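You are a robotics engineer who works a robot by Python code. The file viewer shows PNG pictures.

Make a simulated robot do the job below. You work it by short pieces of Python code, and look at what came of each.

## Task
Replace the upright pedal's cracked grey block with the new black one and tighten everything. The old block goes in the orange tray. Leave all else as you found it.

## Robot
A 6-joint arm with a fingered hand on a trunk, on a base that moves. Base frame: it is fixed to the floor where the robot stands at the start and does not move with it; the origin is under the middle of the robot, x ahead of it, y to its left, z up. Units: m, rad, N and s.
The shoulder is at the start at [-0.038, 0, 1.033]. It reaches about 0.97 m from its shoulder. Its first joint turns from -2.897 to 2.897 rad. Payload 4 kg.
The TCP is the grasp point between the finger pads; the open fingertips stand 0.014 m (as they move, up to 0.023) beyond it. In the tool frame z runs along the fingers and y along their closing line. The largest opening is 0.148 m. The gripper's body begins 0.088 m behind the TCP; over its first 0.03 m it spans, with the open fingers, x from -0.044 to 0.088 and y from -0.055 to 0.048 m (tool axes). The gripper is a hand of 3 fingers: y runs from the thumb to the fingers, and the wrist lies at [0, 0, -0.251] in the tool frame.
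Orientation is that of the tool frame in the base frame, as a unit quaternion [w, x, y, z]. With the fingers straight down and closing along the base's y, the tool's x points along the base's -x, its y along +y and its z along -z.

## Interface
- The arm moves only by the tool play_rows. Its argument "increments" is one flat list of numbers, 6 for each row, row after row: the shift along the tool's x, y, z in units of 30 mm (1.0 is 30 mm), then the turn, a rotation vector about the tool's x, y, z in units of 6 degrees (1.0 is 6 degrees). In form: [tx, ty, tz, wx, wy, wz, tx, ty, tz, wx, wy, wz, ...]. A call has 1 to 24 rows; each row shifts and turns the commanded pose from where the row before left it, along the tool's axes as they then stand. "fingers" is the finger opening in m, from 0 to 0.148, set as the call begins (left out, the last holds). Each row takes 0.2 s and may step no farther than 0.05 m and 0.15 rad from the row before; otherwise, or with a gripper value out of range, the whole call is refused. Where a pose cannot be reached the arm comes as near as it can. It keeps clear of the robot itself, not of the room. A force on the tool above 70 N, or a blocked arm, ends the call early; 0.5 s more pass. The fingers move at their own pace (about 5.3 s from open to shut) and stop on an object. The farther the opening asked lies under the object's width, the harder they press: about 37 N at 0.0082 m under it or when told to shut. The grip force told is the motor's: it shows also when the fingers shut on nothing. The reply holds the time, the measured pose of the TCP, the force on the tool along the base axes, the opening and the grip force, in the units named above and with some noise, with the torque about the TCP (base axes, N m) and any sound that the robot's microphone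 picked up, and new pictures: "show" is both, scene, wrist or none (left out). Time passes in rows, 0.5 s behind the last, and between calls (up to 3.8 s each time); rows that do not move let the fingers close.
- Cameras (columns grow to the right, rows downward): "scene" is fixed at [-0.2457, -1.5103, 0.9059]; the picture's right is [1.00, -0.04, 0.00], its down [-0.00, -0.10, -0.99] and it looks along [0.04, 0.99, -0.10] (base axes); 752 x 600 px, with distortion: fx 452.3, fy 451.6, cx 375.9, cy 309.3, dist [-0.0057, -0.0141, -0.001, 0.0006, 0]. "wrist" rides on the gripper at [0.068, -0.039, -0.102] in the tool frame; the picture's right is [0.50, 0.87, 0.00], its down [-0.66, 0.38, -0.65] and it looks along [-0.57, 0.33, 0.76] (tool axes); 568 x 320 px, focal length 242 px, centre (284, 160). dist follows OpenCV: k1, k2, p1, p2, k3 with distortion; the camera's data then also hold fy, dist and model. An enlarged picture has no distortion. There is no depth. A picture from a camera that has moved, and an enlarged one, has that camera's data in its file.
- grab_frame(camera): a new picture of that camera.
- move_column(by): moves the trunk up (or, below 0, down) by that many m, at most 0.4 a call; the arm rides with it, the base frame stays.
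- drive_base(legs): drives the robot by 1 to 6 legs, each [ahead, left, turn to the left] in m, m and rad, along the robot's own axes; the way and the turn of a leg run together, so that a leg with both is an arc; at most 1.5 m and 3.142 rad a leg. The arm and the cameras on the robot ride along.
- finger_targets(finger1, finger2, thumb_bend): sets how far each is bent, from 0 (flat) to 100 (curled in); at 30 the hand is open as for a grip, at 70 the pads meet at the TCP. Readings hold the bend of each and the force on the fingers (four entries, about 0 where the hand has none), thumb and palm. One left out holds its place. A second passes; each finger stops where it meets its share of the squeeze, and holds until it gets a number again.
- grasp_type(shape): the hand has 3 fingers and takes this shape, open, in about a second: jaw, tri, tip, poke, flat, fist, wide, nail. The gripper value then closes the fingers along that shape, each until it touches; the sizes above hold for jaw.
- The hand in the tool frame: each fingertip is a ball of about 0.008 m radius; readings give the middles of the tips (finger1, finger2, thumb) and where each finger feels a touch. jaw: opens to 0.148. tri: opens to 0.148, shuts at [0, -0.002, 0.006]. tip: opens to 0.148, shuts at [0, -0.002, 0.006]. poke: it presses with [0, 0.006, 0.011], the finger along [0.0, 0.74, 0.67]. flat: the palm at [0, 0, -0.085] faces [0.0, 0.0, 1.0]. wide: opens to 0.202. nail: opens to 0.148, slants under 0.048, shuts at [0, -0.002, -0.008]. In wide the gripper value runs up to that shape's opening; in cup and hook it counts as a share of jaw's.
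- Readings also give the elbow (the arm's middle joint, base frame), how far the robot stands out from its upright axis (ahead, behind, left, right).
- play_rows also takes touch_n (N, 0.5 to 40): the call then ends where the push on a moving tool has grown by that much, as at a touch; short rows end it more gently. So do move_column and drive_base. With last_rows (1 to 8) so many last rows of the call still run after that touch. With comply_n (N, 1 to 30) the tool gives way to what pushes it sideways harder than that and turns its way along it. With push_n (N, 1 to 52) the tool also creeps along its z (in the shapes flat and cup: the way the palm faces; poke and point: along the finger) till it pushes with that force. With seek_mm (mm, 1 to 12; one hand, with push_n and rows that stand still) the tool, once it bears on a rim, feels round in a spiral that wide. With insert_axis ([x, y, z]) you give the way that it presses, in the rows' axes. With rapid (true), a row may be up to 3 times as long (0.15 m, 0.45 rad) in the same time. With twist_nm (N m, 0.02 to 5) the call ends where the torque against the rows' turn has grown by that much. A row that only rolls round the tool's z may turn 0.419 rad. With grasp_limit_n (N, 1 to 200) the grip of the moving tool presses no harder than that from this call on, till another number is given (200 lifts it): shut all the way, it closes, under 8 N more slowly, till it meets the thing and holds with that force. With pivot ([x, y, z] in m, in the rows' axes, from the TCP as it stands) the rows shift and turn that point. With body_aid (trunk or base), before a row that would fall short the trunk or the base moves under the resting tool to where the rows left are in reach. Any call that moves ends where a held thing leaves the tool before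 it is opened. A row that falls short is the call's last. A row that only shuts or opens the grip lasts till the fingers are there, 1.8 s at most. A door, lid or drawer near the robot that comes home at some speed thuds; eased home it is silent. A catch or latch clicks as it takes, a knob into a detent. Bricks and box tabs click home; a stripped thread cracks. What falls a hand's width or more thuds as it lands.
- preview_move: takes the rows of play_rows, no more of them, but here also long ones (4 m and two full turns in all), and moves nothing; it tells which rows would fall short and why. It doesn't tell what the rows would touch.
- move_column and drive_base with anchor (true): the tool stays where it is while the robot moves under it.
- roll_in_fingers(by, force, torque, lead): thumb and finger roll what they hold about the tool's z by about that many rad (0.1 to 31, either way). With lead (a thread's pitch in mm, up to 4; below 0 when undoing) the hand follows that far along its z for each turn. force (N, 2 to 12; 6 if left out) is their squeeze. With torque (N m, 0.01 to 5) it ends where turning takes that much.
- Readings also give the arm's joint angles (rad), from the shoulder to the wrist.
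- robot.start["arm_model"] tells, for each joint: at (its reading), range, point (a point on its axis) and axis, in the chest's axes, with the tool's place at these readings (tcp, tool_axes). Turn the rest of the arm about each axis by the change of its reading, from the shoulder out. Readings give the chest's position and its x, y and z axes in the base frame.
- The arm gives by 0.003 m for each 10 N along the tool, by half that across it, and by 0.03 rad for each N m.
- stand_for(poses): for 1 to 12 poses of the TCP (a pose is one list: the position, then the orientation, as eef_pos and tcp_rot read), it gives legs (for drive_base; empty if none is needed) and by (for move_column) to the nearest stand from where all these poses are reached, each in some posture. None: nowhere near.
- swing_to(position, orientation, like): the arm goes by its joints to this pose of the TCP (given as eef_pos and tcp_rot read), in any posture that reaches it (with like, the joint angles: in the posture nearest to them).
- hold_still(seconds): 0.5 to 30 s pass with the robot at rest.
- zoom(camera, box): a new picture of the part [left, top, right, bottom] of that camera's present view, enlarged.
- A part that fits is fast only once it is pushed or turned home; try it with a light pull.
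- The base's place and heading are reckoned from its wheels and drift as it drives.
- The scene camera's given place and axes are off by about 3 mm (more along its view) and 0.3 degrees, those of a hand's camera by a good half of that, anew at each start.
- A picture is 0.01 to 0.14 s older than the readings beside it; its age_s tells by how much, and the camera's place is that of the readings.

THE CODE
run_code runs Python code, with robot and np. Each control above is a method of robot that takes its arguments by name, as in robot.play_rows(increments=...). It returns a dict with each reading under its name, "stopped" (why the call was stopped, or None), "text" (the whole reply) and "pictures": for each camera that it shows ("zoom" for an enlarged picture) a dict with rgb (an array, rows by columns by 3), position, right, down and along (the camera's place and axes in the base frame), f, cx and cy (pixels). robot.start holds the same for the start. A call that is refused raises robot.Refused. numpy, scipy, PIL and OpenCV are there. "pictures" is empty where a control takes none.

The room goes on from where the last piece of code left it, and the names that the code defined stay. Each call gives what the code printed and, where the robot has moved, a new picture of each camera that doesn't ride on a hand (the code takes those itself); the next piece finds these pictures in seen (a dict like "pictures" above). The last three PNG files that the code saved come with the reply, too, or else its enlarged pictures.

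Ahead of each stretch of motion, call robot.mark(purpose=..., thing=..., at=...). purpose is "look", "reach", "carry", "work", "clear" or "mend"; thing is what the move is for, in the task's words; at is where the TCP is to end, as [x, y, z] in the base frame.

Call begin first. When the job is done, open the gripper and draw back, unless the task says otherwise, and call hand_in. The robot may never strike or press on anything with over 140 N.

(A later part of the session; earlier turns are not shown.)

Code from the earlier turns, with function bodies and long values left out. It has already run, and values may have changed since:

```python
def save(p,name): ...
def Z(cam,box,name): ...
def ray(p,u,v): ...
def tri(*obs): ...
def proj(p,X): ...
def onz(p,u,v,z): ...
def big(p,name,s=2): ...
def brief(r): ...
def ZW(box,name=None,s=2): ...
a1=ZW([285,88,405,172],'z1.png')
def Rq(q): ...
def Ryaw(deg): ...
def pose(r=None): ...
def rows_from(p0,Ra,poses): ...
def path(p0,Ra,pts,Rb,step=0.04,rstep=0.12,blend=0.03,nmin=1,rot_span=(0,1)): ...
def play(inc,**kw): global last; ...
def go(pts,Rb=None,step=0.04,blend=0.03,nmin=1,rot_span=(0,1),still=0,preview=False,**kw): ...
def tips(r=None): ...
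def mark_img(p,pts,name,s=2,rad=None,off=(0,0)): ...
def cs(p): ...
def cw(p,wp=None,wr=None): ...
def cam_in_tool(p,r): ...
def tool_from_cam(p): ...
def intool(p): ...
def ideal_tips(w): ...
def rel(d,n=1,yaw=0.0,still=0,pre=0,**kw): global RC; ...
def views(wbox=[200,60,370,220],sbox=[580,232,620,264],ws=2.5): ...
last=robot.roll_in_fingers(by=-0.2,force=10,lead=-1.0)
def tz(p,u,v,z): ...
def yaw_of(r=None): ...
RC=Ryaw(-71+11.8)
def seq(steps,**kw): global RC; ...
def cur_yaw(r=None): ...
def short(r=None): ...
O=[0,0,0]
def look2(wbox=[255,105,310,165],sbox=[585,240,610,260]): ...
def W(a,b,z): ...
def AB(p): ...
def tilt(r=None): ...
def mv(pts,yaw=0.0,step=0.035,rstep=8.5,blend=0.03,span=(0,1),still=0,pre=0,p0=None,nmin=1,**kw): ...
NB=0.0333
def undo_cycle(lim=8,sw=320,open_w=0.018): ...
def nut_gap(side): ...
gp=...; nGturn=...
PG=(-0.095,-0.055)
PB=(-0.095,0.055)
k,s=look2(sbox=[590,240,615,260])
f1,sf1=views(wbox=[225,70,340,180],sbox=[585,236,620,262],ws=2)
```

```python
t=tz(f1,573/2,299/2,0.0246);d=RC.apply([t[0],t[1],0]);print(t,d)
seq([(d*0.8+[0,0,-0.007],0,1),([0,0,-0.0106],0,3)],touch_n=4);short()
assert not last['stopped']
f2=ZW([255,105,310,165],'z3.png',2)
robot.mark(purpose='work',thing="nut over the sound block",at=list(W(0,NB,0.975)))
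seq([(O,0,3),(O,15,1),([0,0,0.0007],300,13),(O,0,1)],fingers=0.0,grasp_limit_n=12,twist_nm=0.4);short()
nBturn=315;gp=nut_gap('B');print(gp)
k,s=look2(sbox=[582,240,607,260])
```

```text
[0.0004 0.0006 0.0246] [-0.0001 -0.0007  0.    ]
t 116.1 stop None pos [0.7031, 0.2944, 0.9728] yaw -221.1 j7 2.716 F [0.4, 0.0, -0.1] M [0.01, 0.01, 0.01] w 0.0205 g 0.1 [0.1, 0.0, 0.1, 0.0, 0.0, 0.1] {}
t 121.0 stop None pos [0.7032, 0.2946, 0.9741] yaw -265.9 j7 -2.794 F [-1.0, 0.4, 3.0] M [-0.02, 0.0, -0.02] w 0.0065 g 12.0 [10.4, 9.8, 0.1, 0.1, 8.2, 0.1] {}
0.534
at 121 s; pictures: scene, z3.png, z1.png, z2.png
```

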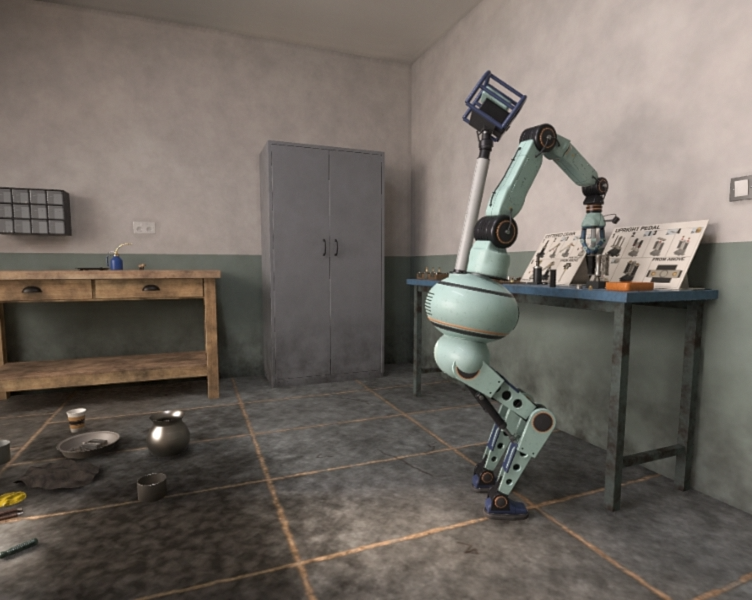

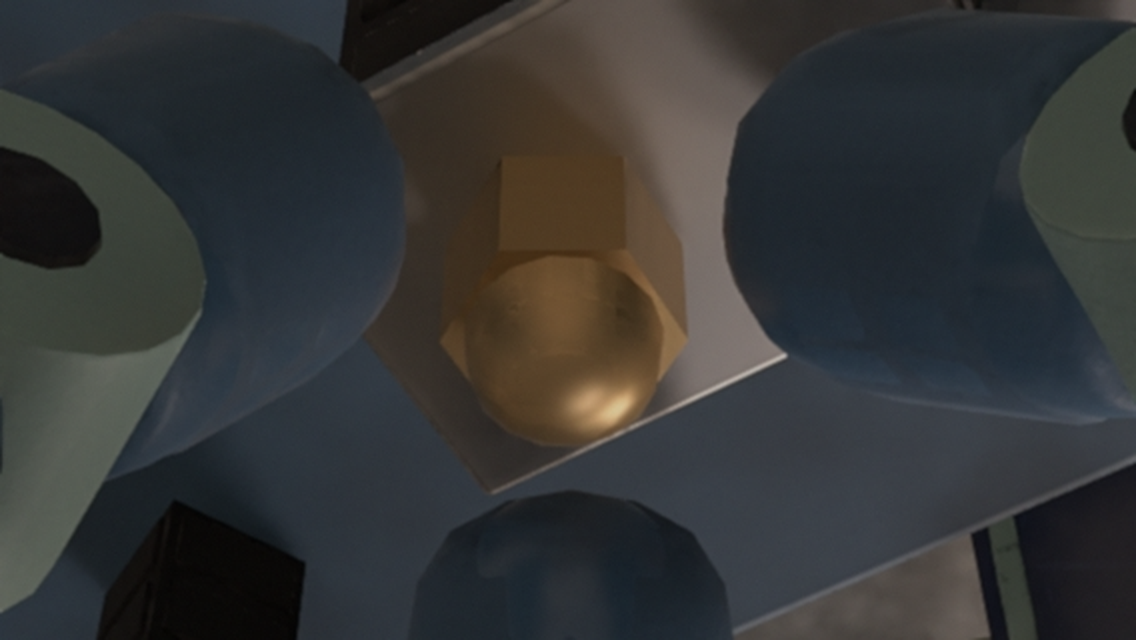

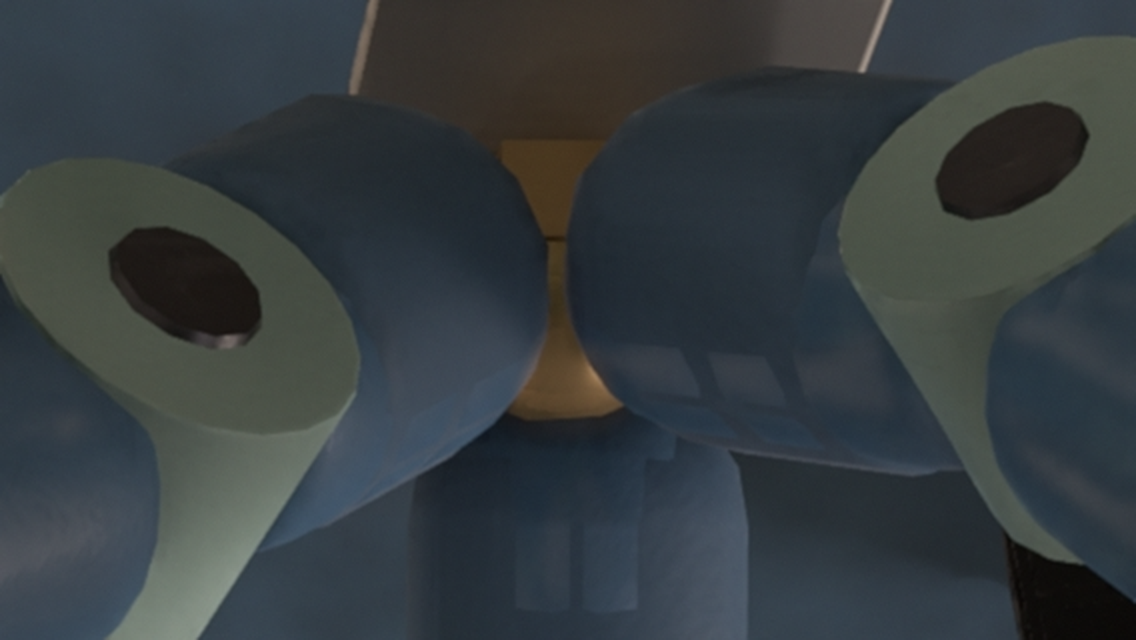

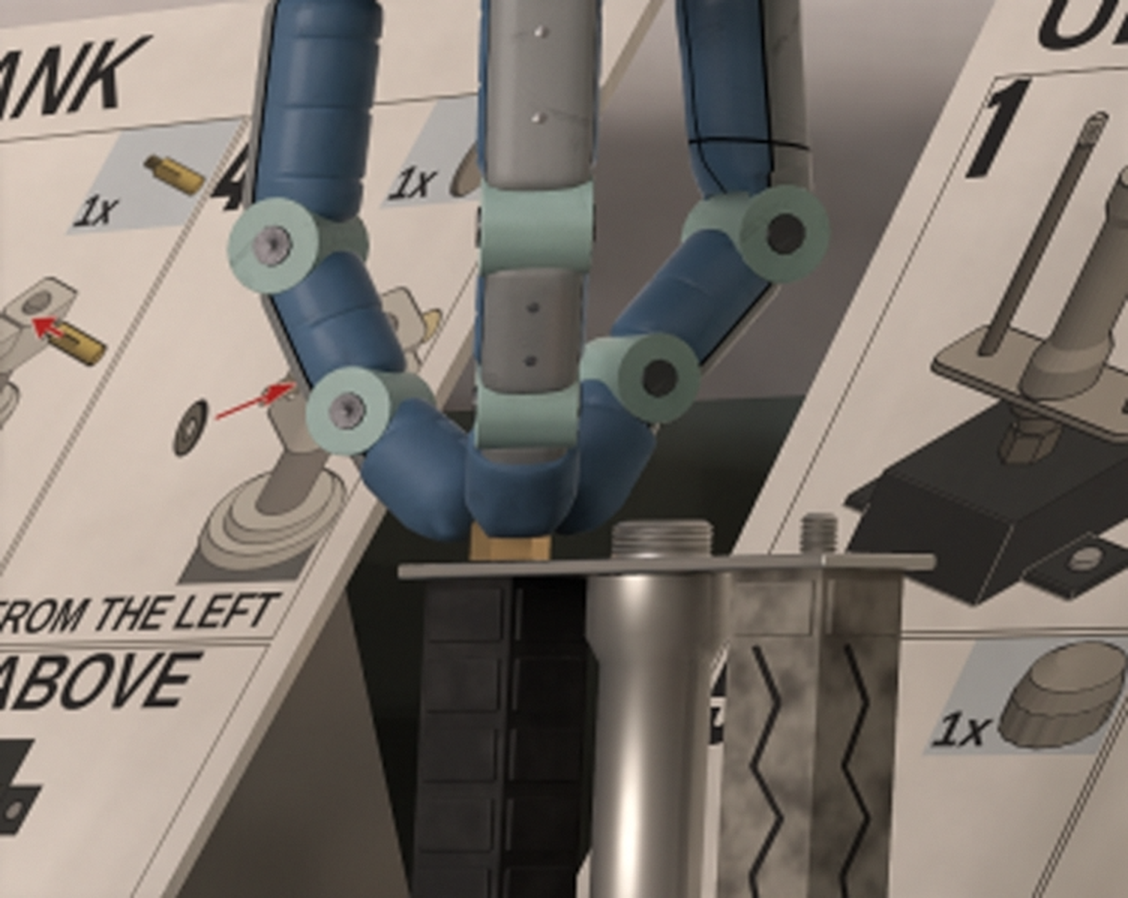

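```python
for i in range(4):
    dz=-0.002 if i==0 else 0.0
    seq([(O,0,1),([0,0,0.001 if i==0 else 0.002],0,1),(O,-300,13),([0,0,(-0.001 if i==0 else -0.002)+dz],0,1)],fingers=0.018);short()
    if last['stopped']: break
    seq([(O,0,3),([0,0,0.00067],300,13)]+([([0,0,0.0018],0,1),(O,0,2)] if i==3 else []),fingers=0.0,grasp_limit_n=8,twist_nm=0.25);short()
    nBturn+=300;g2=nut_gap('B');print('turns',nBturn/360,'gap',g2)
    if last['stopped'] or g2 is None or g2-gp<0.25: break
    gp=g2
k,s=look2(sbox=[582,240,607,260])
```

```text
t 125.2 stop None pos [0.7051, 0.2941, 0.9705] yaw -206.3 j7 2.452 F [0.6, -0.1, -0.1] M [0.02, 0.0, 0.04] w 0.0166 g 0.1 [0.1, 0.1, 0.0, 0.0, 0.0, 0.0] {}
t 129.5 stop None pos [0.7043, 0.295, 0.9738] yaw -265.8 j7 -2.793 F [-0.8, 0.3, 0.1] M [-0.02, 0.02, -0.02] w 0.0057 g 7.9 [6.3, 7.9, 0.0, 0.1, 7.8, 0.1] {}
turns 1.7083333333333333 gap 1.068
t 133.7 stop None pos [0.7048, 0.2946, 0.9731] yaw -206.0 j7 2.447 F [-0.3, -0.4, 0.6] M [-0.01, 0.01, 0.05] w 0.0174 g 0.0 [0.0, 0.1, 0.0, 0.0, 0.0, 0.0] {}
t 138.0 stop None pos [0.7041, 0.2929, 0.9752] yaw -266.1 j7 -2.793 F [0.4, 1.1, 0.0] M [0.03, -0.01, 0.0] w 0.0062 g 4.8 [5.3, 7.9, 0.1, 0.0, 5.8, 0.1] {}
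turns 2.5416666666666665 gap 2.136
t 142.1 stop None pos [0.7042, 0.2931, 0.9753] yaw -206.3 j7 2.452 F [-0.1, -0.5, -0.1] M [0.01, -0.02, 0.0] w 0.0184 g 0.0 [0.0, 0.0, 0.1, 0.0, 0.0, 0.1] {}
t 146.7 stop None pos [0.7045, 0.2947, 0.9751] yaw -265.9 j7 -2.794 F [0.1, -0.2, 2.1] M [0.0, -0.02, -0.02] w 0.0059 g 7.8 [6.0, 7.4, 0.0, 0.0, 8.4, 0.0] {}
turns 3.375 gap 2.9370000000000003
t 150.8 stop None pos [0.7051, 0.2925, 0.9746] yaw -206.2 j7 2.45 F [0.0, -0.4, 0.5] M [-0.02, 0.02, 0.01] w 0.0184 g 0.0 [0.0, 0.0, 0.1, 0.0, 0.1, 0.1] {}
t 155.5 stop None pos [0.7034, 0.2938, 0.9785] yaw -265.9 j7 -2.793 F [-0.07, 0.05, -0.33] M [0.0, -0.01, 0.04] w 0.0046 g 8.1 [6.4, 7.4, 0.1, 0.0, 8.3, 0.0] {}
turns 4.208333333333333 gap 5.607
at 156 s; pictures: scene, z1.png, z2.png
```

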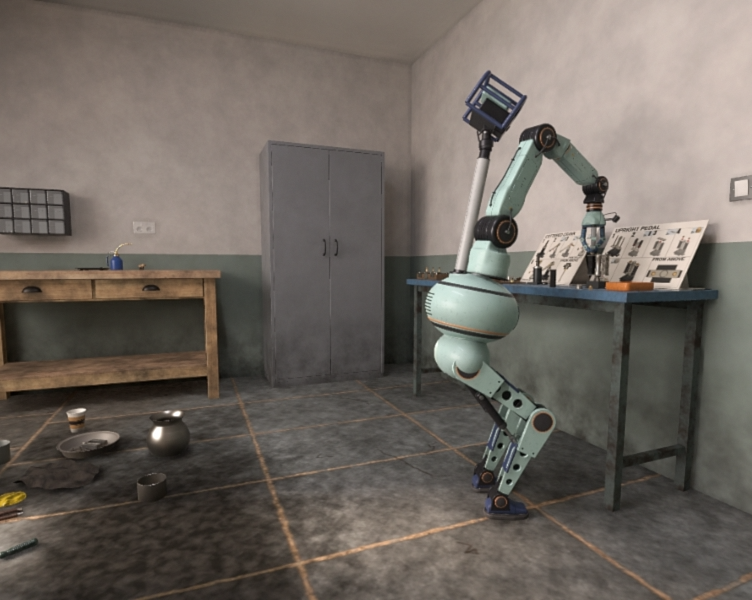

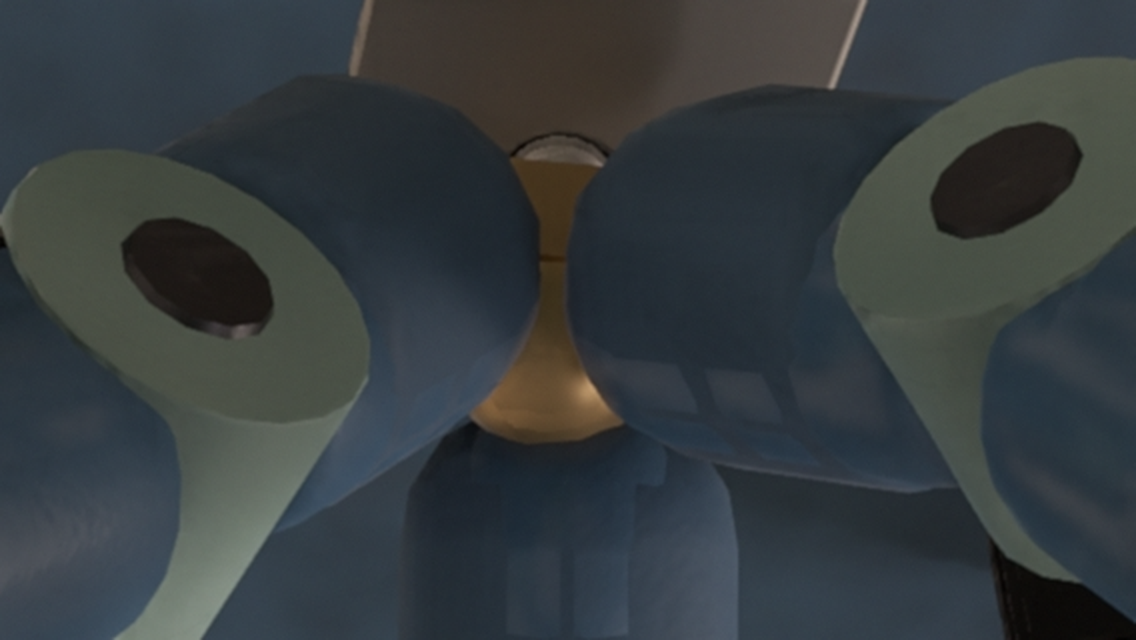

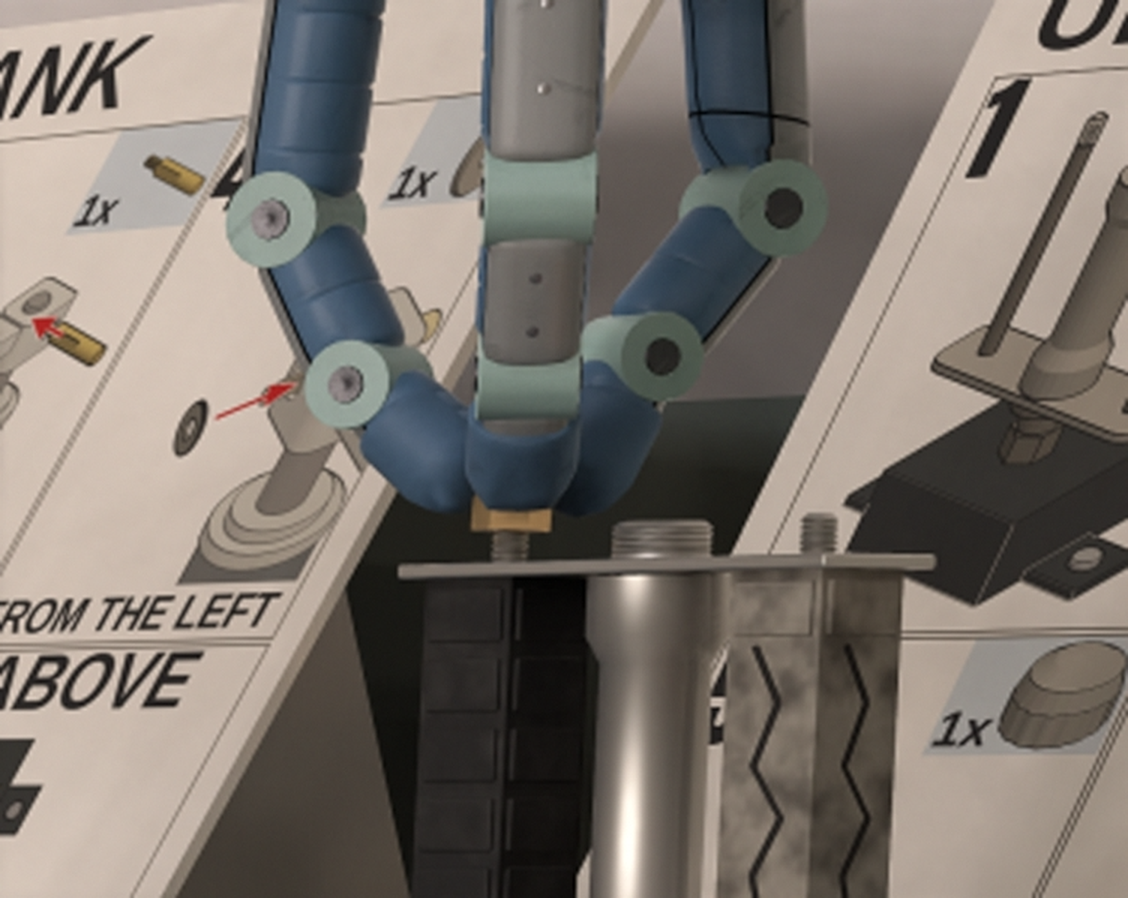

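```python
r_nBfree=last
robot.mark(purpose='carry',thing="nut over the sound block",at=list(W(*PB,0.838)))
p0=np.array([0.7042,0.2939,0.9778])
mv([p0+[0,0,0.024],W(*PB,0.99),W(*PB,0.845)],yaw=-165,p0=p0,span=(0.04,1),blend=0.03);short()
assert last['grip_width']>0.003
seq([([0,0,-0.003],0,1),([0,0,-0.0075],0,6)],touch_n=1.5);short()
r_nBpark=last
assert last['stopped'] and abs(last['eef_pos'][2]-0.838)<0.003
robot.mark(purpose='clear',thing="nut over the sound block",at=list(W(*PB,0.838)))
seq([(O,0,1)],fingers=0.020);short()
kB=ZW([255,105,310,165],'z3.png',2)
robot.mark(purpose='reach',thing="upright pedal's top plate",at=list(W(0.007,-0.005,0.962)))
mv([W(*PB,1.0),W(0.007,-0.005,1.01),W(0.007,-0.005,0.985)],fingers=0.054);short();print(tilt())
f1,sf1=views(wbox=[190,30,370,190],sbox=[580,236,620,262],ws=2.5)
```

```text
t 160.2 stop None pos [0.6064, 0.2852, 0.8445] yaw -71.0 j7 0.225 F [0.1, 0.1, -0.3] M [0.0, 0.01, 0.03] w 0.0046 g 8.7 [6.0, 7.0, 0.0, 0.0, 8.5, 0.0] {}
t 162.0 stop stopped in row 7: the force on the tool changed by as much as was asked; the commanded pose now lies on the row's line, as far along as the tool got pos [0.6077, 0.2855, 0.8388] yaw -70.8 j7 0.227 F [-0.5, -0.2, 0.4] M [-0.02, -0.01, 0.01] w 0.0046 g 7.7 [6.3, 7.7, 0.0, 0.0, 8.4, 0.1] {}
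t 163.2 stop None pos [0.6077, 0.2855, 0.8385] yaw -70.8 j7 0.227 F [0.01, -0.03, 0.56] M [-0.01, 0.0, -0.02] w 0.021 g 0.0 [0.0, 0.0, 0.0, 0.0, 0.0, 0.1] {}
t 165.9 stop None pos [0.7215, 0.2605, 0.9848] yaw -70.7 j7 -0.005 F [0.7, 0.3, -0.6] M [-0.01, 0.03, -0.02] w 0.0543 g 0.2 [0.0, 0.1, 0.0, 0.0, 0.0, 0.0] {}
[ 0.0033 -0.0023]
at 166 s; pictures: scene, z3.png, z1.png, z2.png
```

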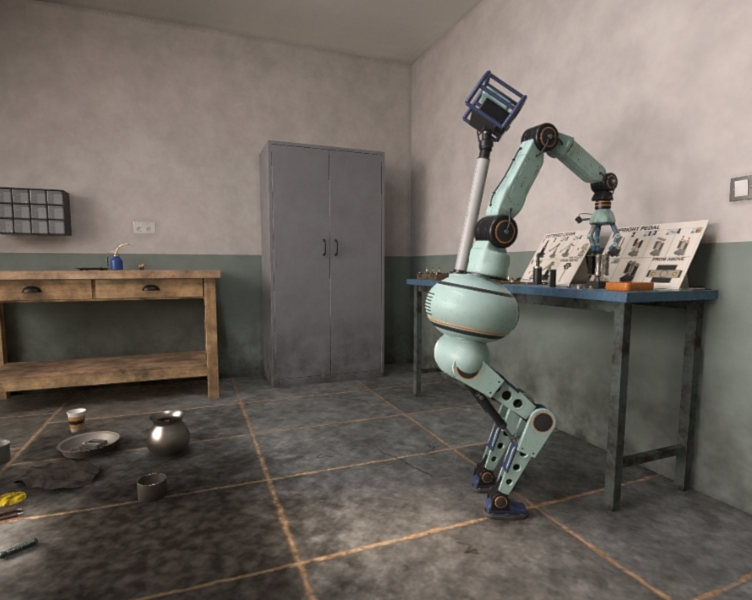

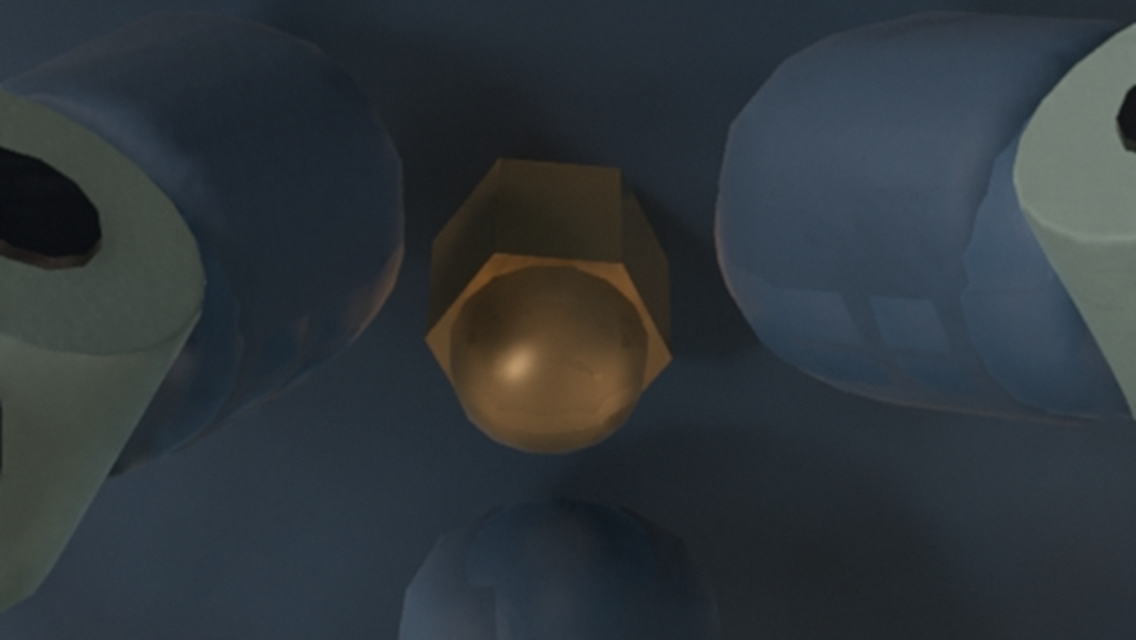

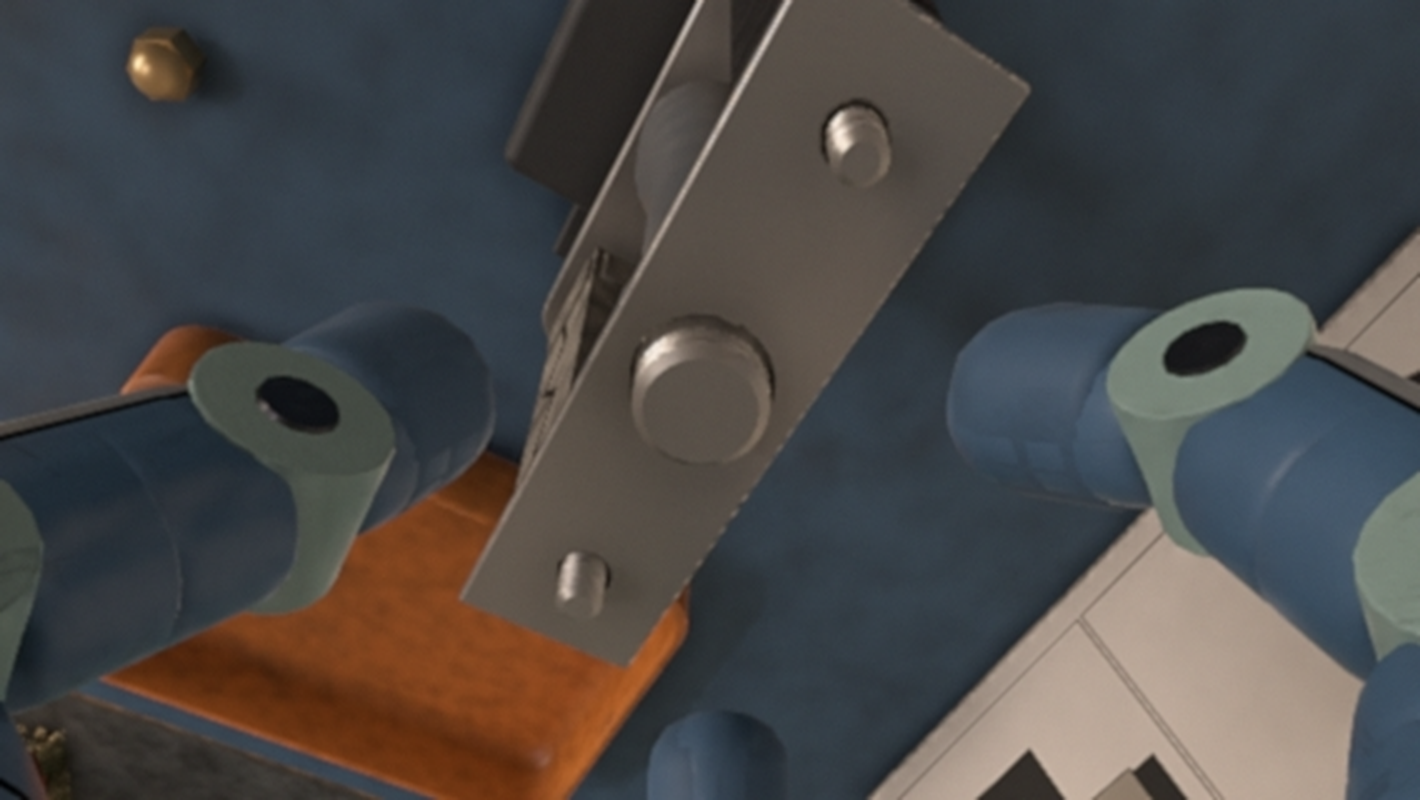

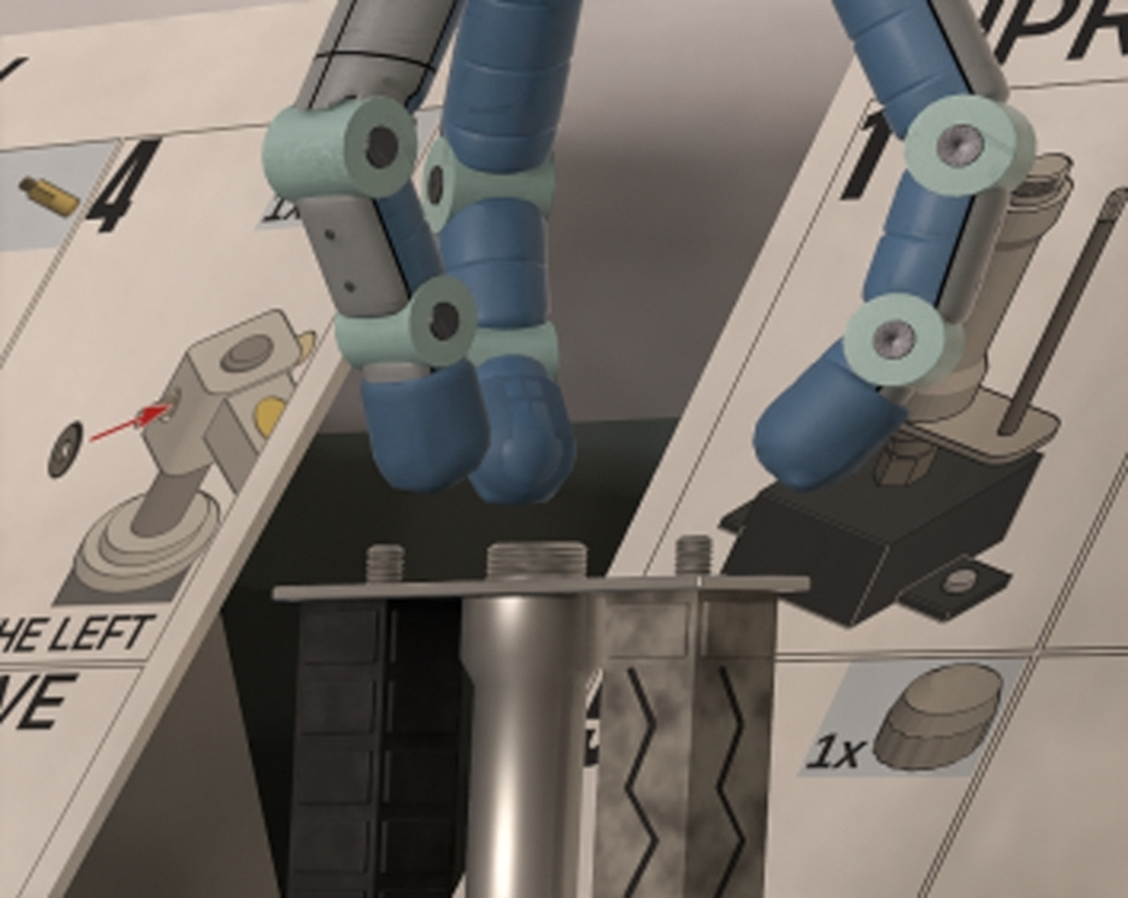

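```python
cs_=[tz(f1,u/2.5,v/2.5,0.030) for u,v in [(1030,90),(461,599),(627,667)]]
rb,rg,stb=tz(f1,860/2.5,163/2.5,0.0227),tz(f1,582/2.5,602/2.5,0.0227),tz(f1,702/2.5,407/2.5,0.0235)
print(cs_,rb,rg,stb,np.linalg.norm(rb-rg),np.degrees(np.arctan2((rb-rg)[1],(rb-rg)[0])))
f_plate_ref=f1
c=(cs_[0]+cs_[1])/2
d=RC.apply([c[0]-0.005,c[1]+0.007,0]);print(c,d)
seq([(d+[0,0,-0.008],0,1),([0,0,-0.0166],0,4)],touch_n=3);short()
assert not last['stopped']
f2,sf2=views(wbox=[190,50,370,210],sbox=[580,236,620,262],ws=2.5)
```

```text
[array([0.0511, 0.0074, 0.03  ]), array([-0.0409, -0.0183,  0.03  ]), array([-0.0407,  0.0074,  0.03  ])] [ 0.038  -0.0055  0.0227] [-0.0274 -0.0054  0.0227] [ 0.0054 -0.0056  0.0235] 0.06541454938324127 -0.08890518130917006
[ 0.0051 -0.0054  0.03  ] [0.0014 0.0006 0.    ]
t 167.4 stop None pos [0.7236, 0.2619, 0.9595] yaw -70.7 j7 -0.003 F [0.5, 0.3, -0.3] M [0.02, 0.02, 0.01] w 0.0543 g 0.0 [0.0, 0.0, 0.0, 0.0, 0.1, 0.0] {}
at 167 s; pictures: scene, z1.png, z2.png
```

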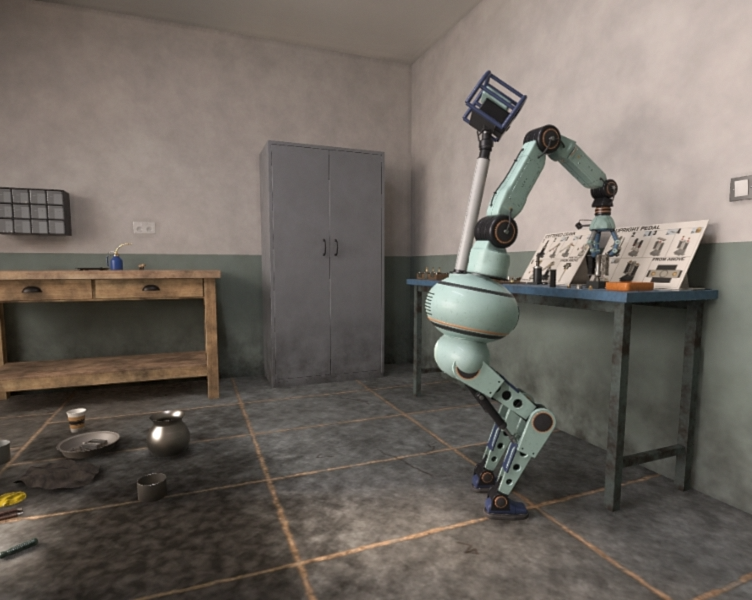

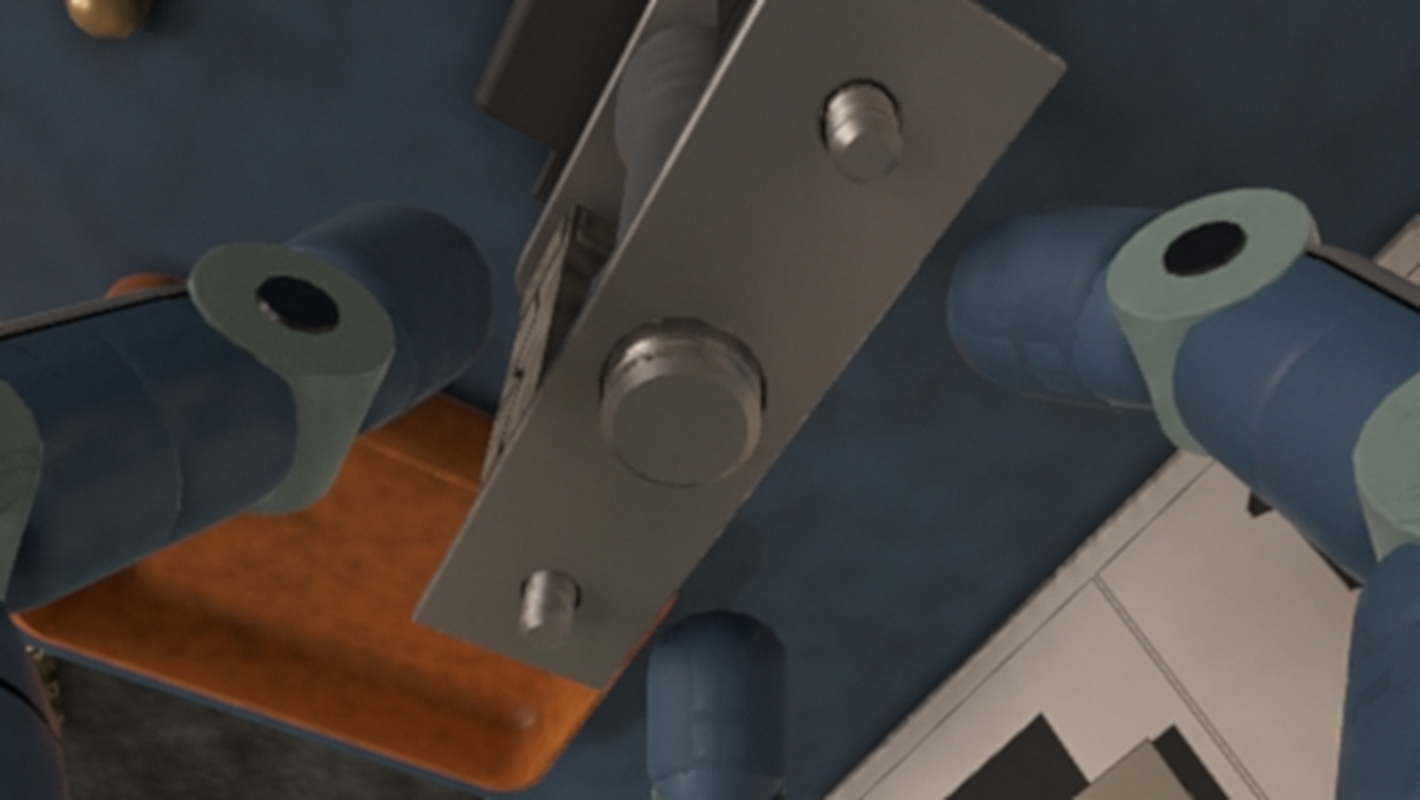

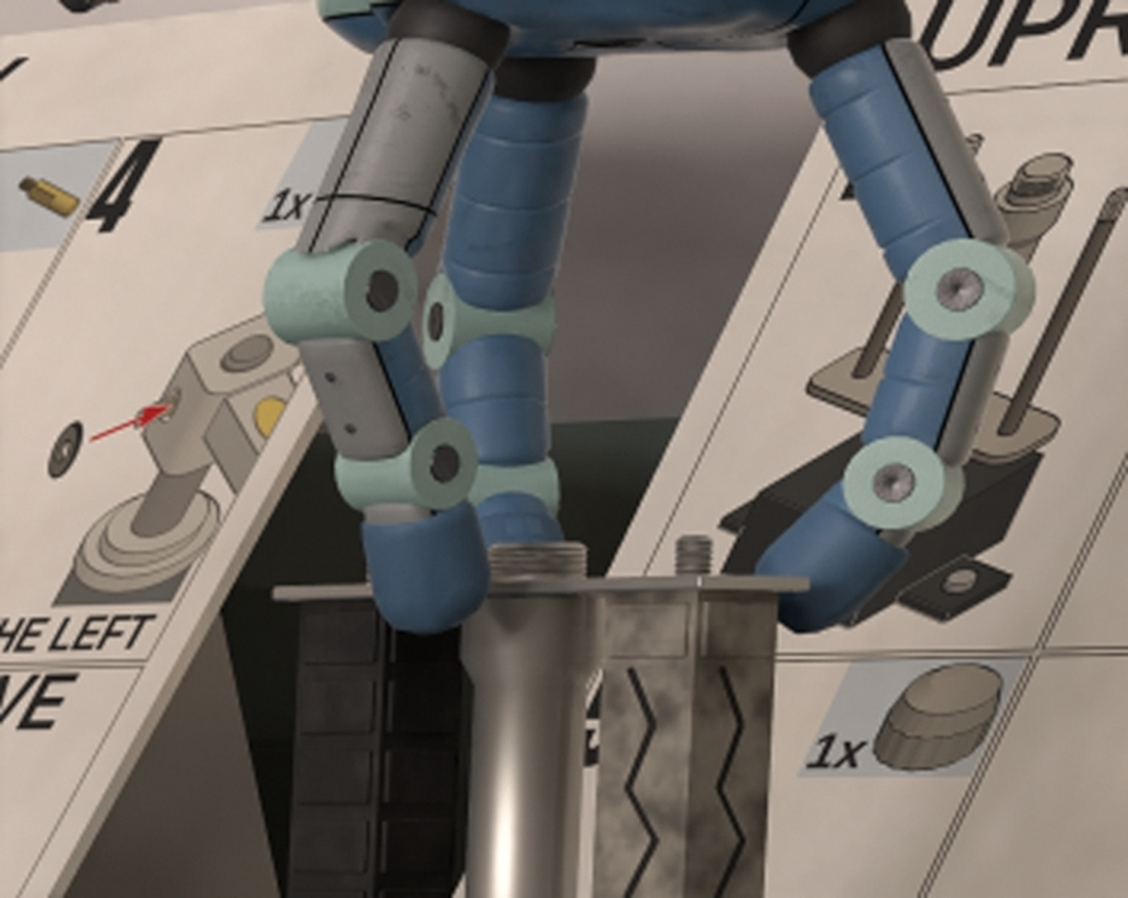

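```python
f_plate_seated=f2
seq([(O,0,2)],fingers=0.033,grasp_limit_n=6);print(last['text'])
f3,sf3=views(wbox=[190,50,370,210],sbox=[580,236,620,262],ws=2.5)
```

```text
time_s: 169.0
eef_pos: [0.7235, 0.2619, 0.9596]
tcp_rot: [0.002, 0.579, 0.816, 0.001]
contact_force: [-1.5, -0.2, -0.9]
mean force: [-0.04, 0.03, 0.04]
moment: [0.02, 0.01, -0.02]
grip_width: 0.0364
grip_force: 5.6
shape: tip
bend: [63.0, 63.0, 60.0]
finger forces: [2.7, 2.7, 0.0, 0.0, 5.5, 0.0]
fingertips: [[0.0189, 0.0123, 0.0056], [-0.0191, 0.0122, 0.0045], [-0.0002, -0.0266, 0.0061]]
touch: [[0.0201, 0.0062, 0.0047], [-0.0191, 0.0063, 0.005], [0.0002, -0.0204, 0.0056]]
joint angles: [-0.305, 0.208, 0.0, 1.758, -0.07, 0.997, -0.003]
elbow: [0.428, 0.1644, 1.3651]
joints allow a turn about the tool's z of: [2.967, -2.967]
trunk travel left (down, up): [-0.184, 0.133]
robot x, y, heading: [0.2905, 0.1296, -0.004]
stands out: [0.487, 0.312, 0.349, 0.26]
chest position: [0.2228, 0.131, 1.0388]
chest axes: [[0.9828, -0.0057, -0.1845], [0.0058, 1.0, 0.0], [0.1845, -0.0011, 0.9828]]
at 169 s; pictures: scene, z1.png, z2.png
```

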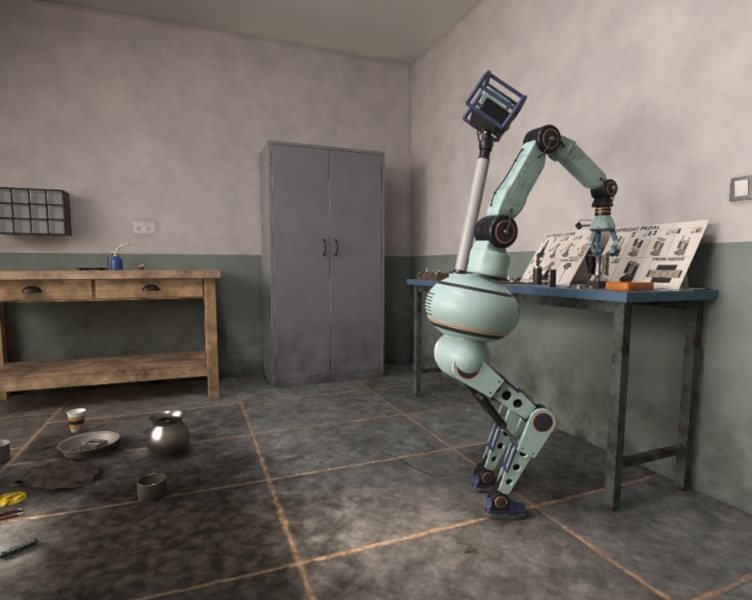

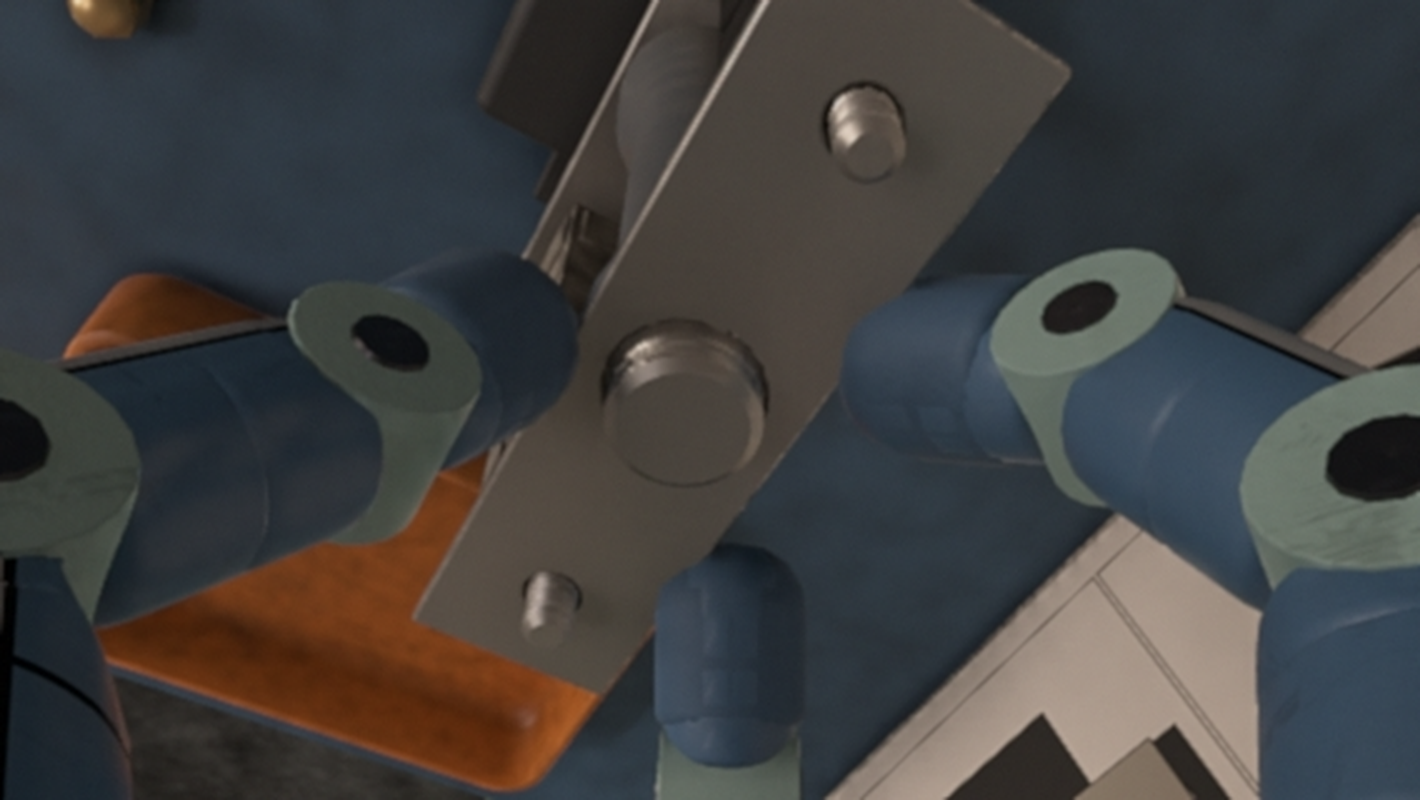

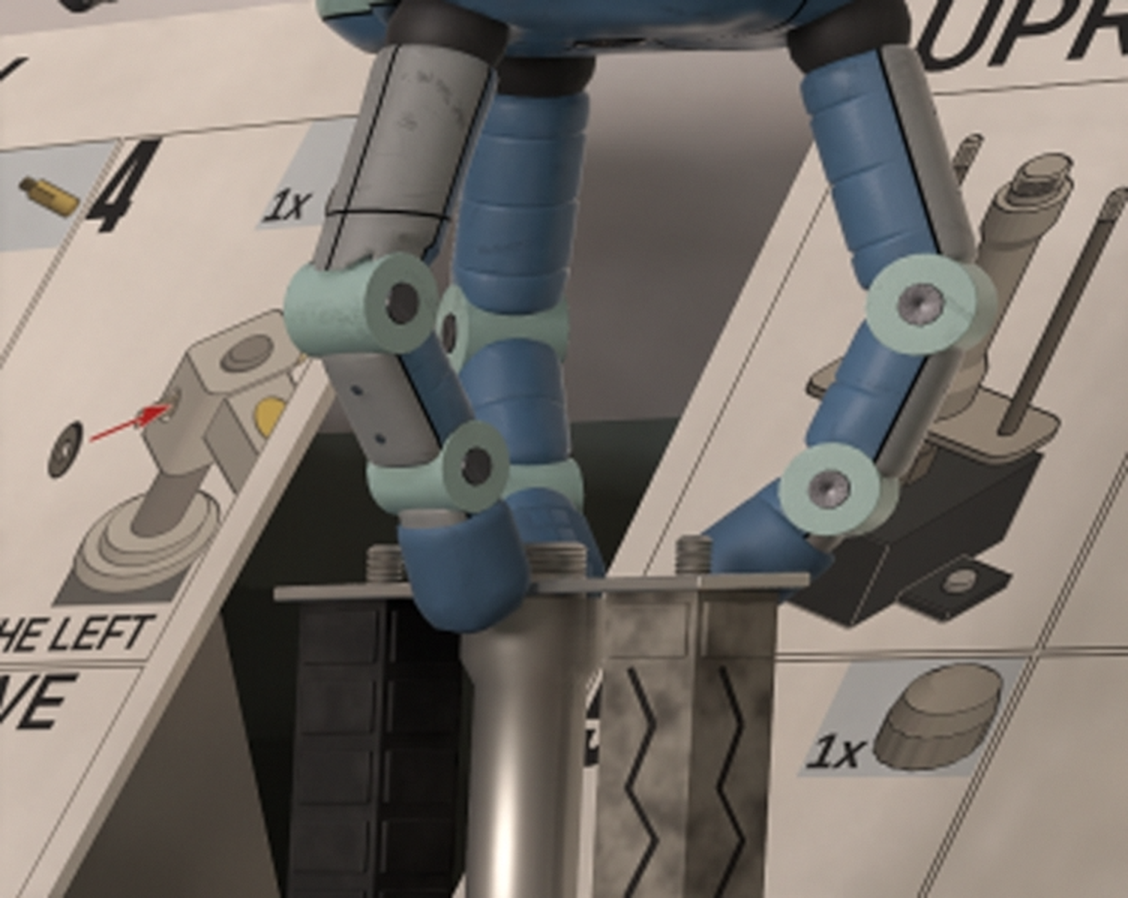

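```python
f_plate_held=f3;r_plate_held=last
PP=(0.048,-0.121)
robot.mark(purpose='carry',thing="upright pedal's top plate",at=list(W(*PP,0.857)))
seq([([0,0,0.010],0,4),([0,0,0.010],0,2)],touch_n=4);short()
f4,sf4=views(wbox=[190,50,370,210],sbox=[580,236,620,262],ws=2.5)
st_=Z('scene',[600,270,662,300],'z3.png')
```

```text
t 170.6 stop stopped in row 6: the held thing left the tool; the commanded pose is now the measured one pos [0.7231, 0.261, 0.9798] yaw -70.7 j7 -0.005 F [-0.7, -0.2, 0.3] M [-0.02, 0.0, 0.04] w 0.0339 g 0.0 [0.0, 0.1, 0.0, 0.1, 0.1, 0.1] {}
at 171 s; pictures: scene, z1.png, z2.png, z3.png
```

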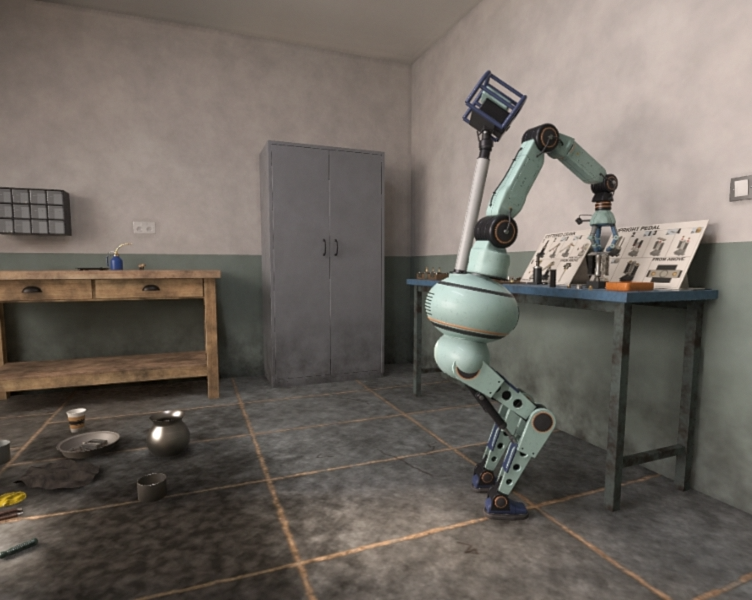

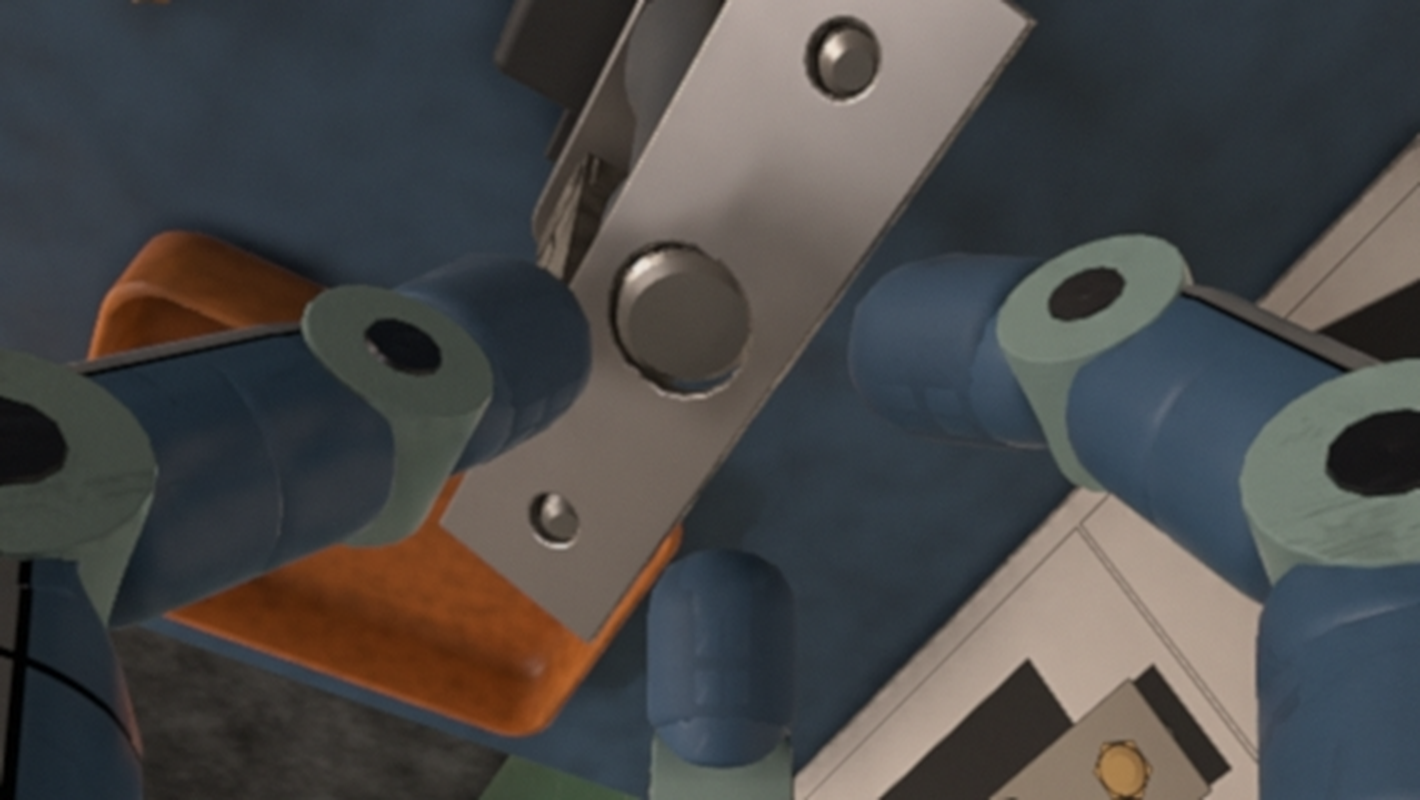

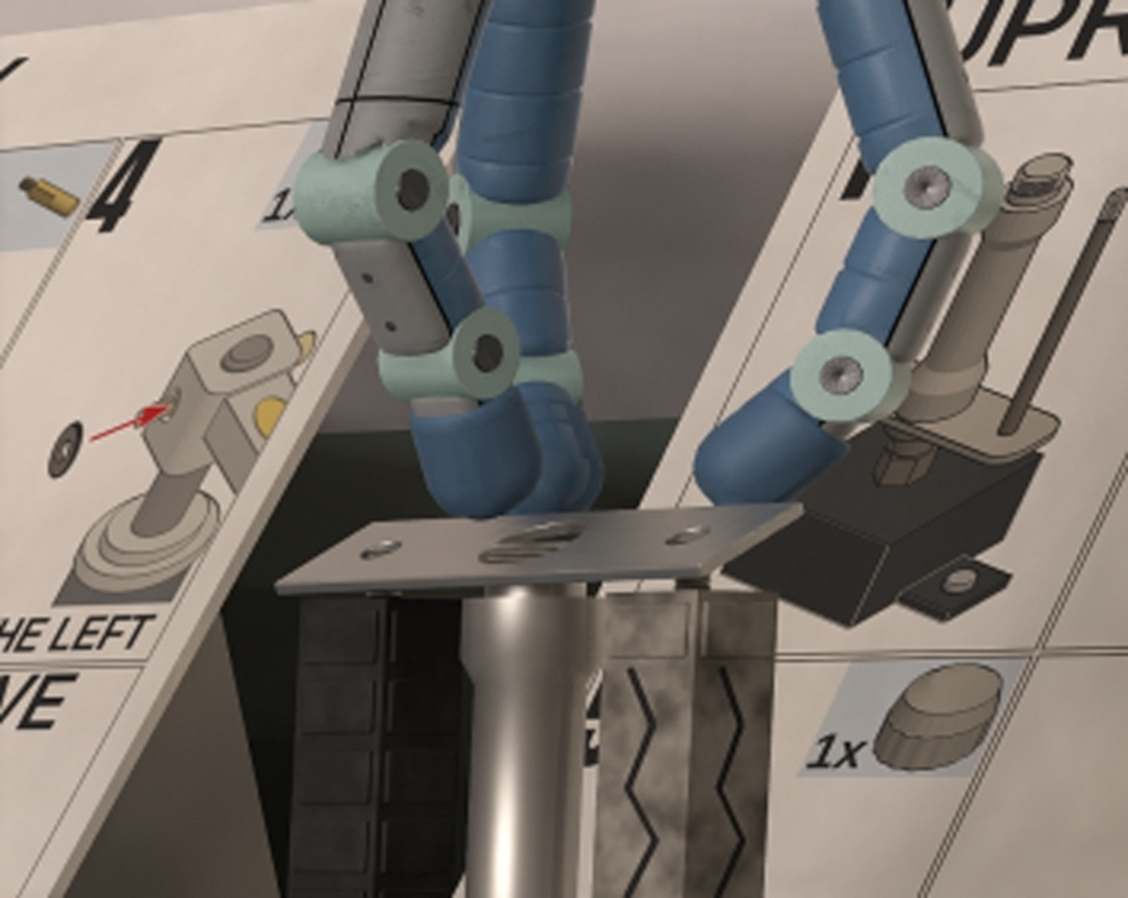

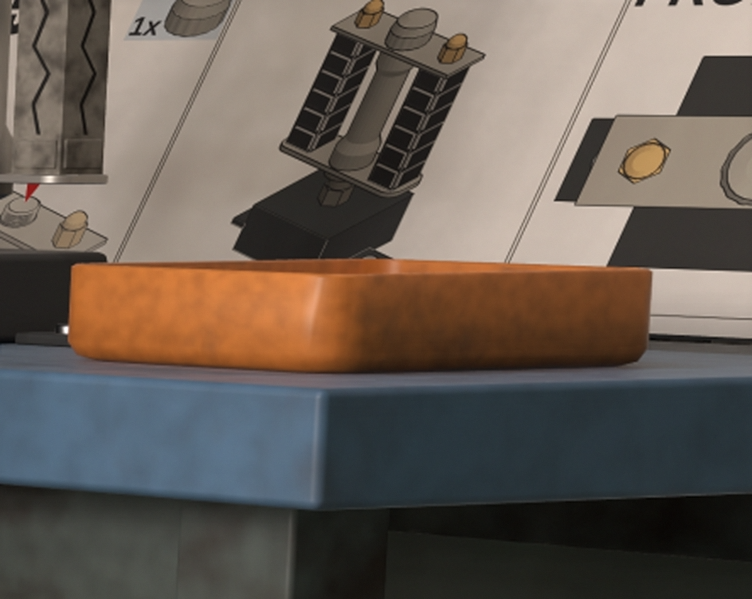

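```python
f5,sf5=views(wbox=[200,30,360,190],sbox=[584,240,616,262],ws=2.5)
```

```text
at 171 s; pictures: z1.png, z2.png
```

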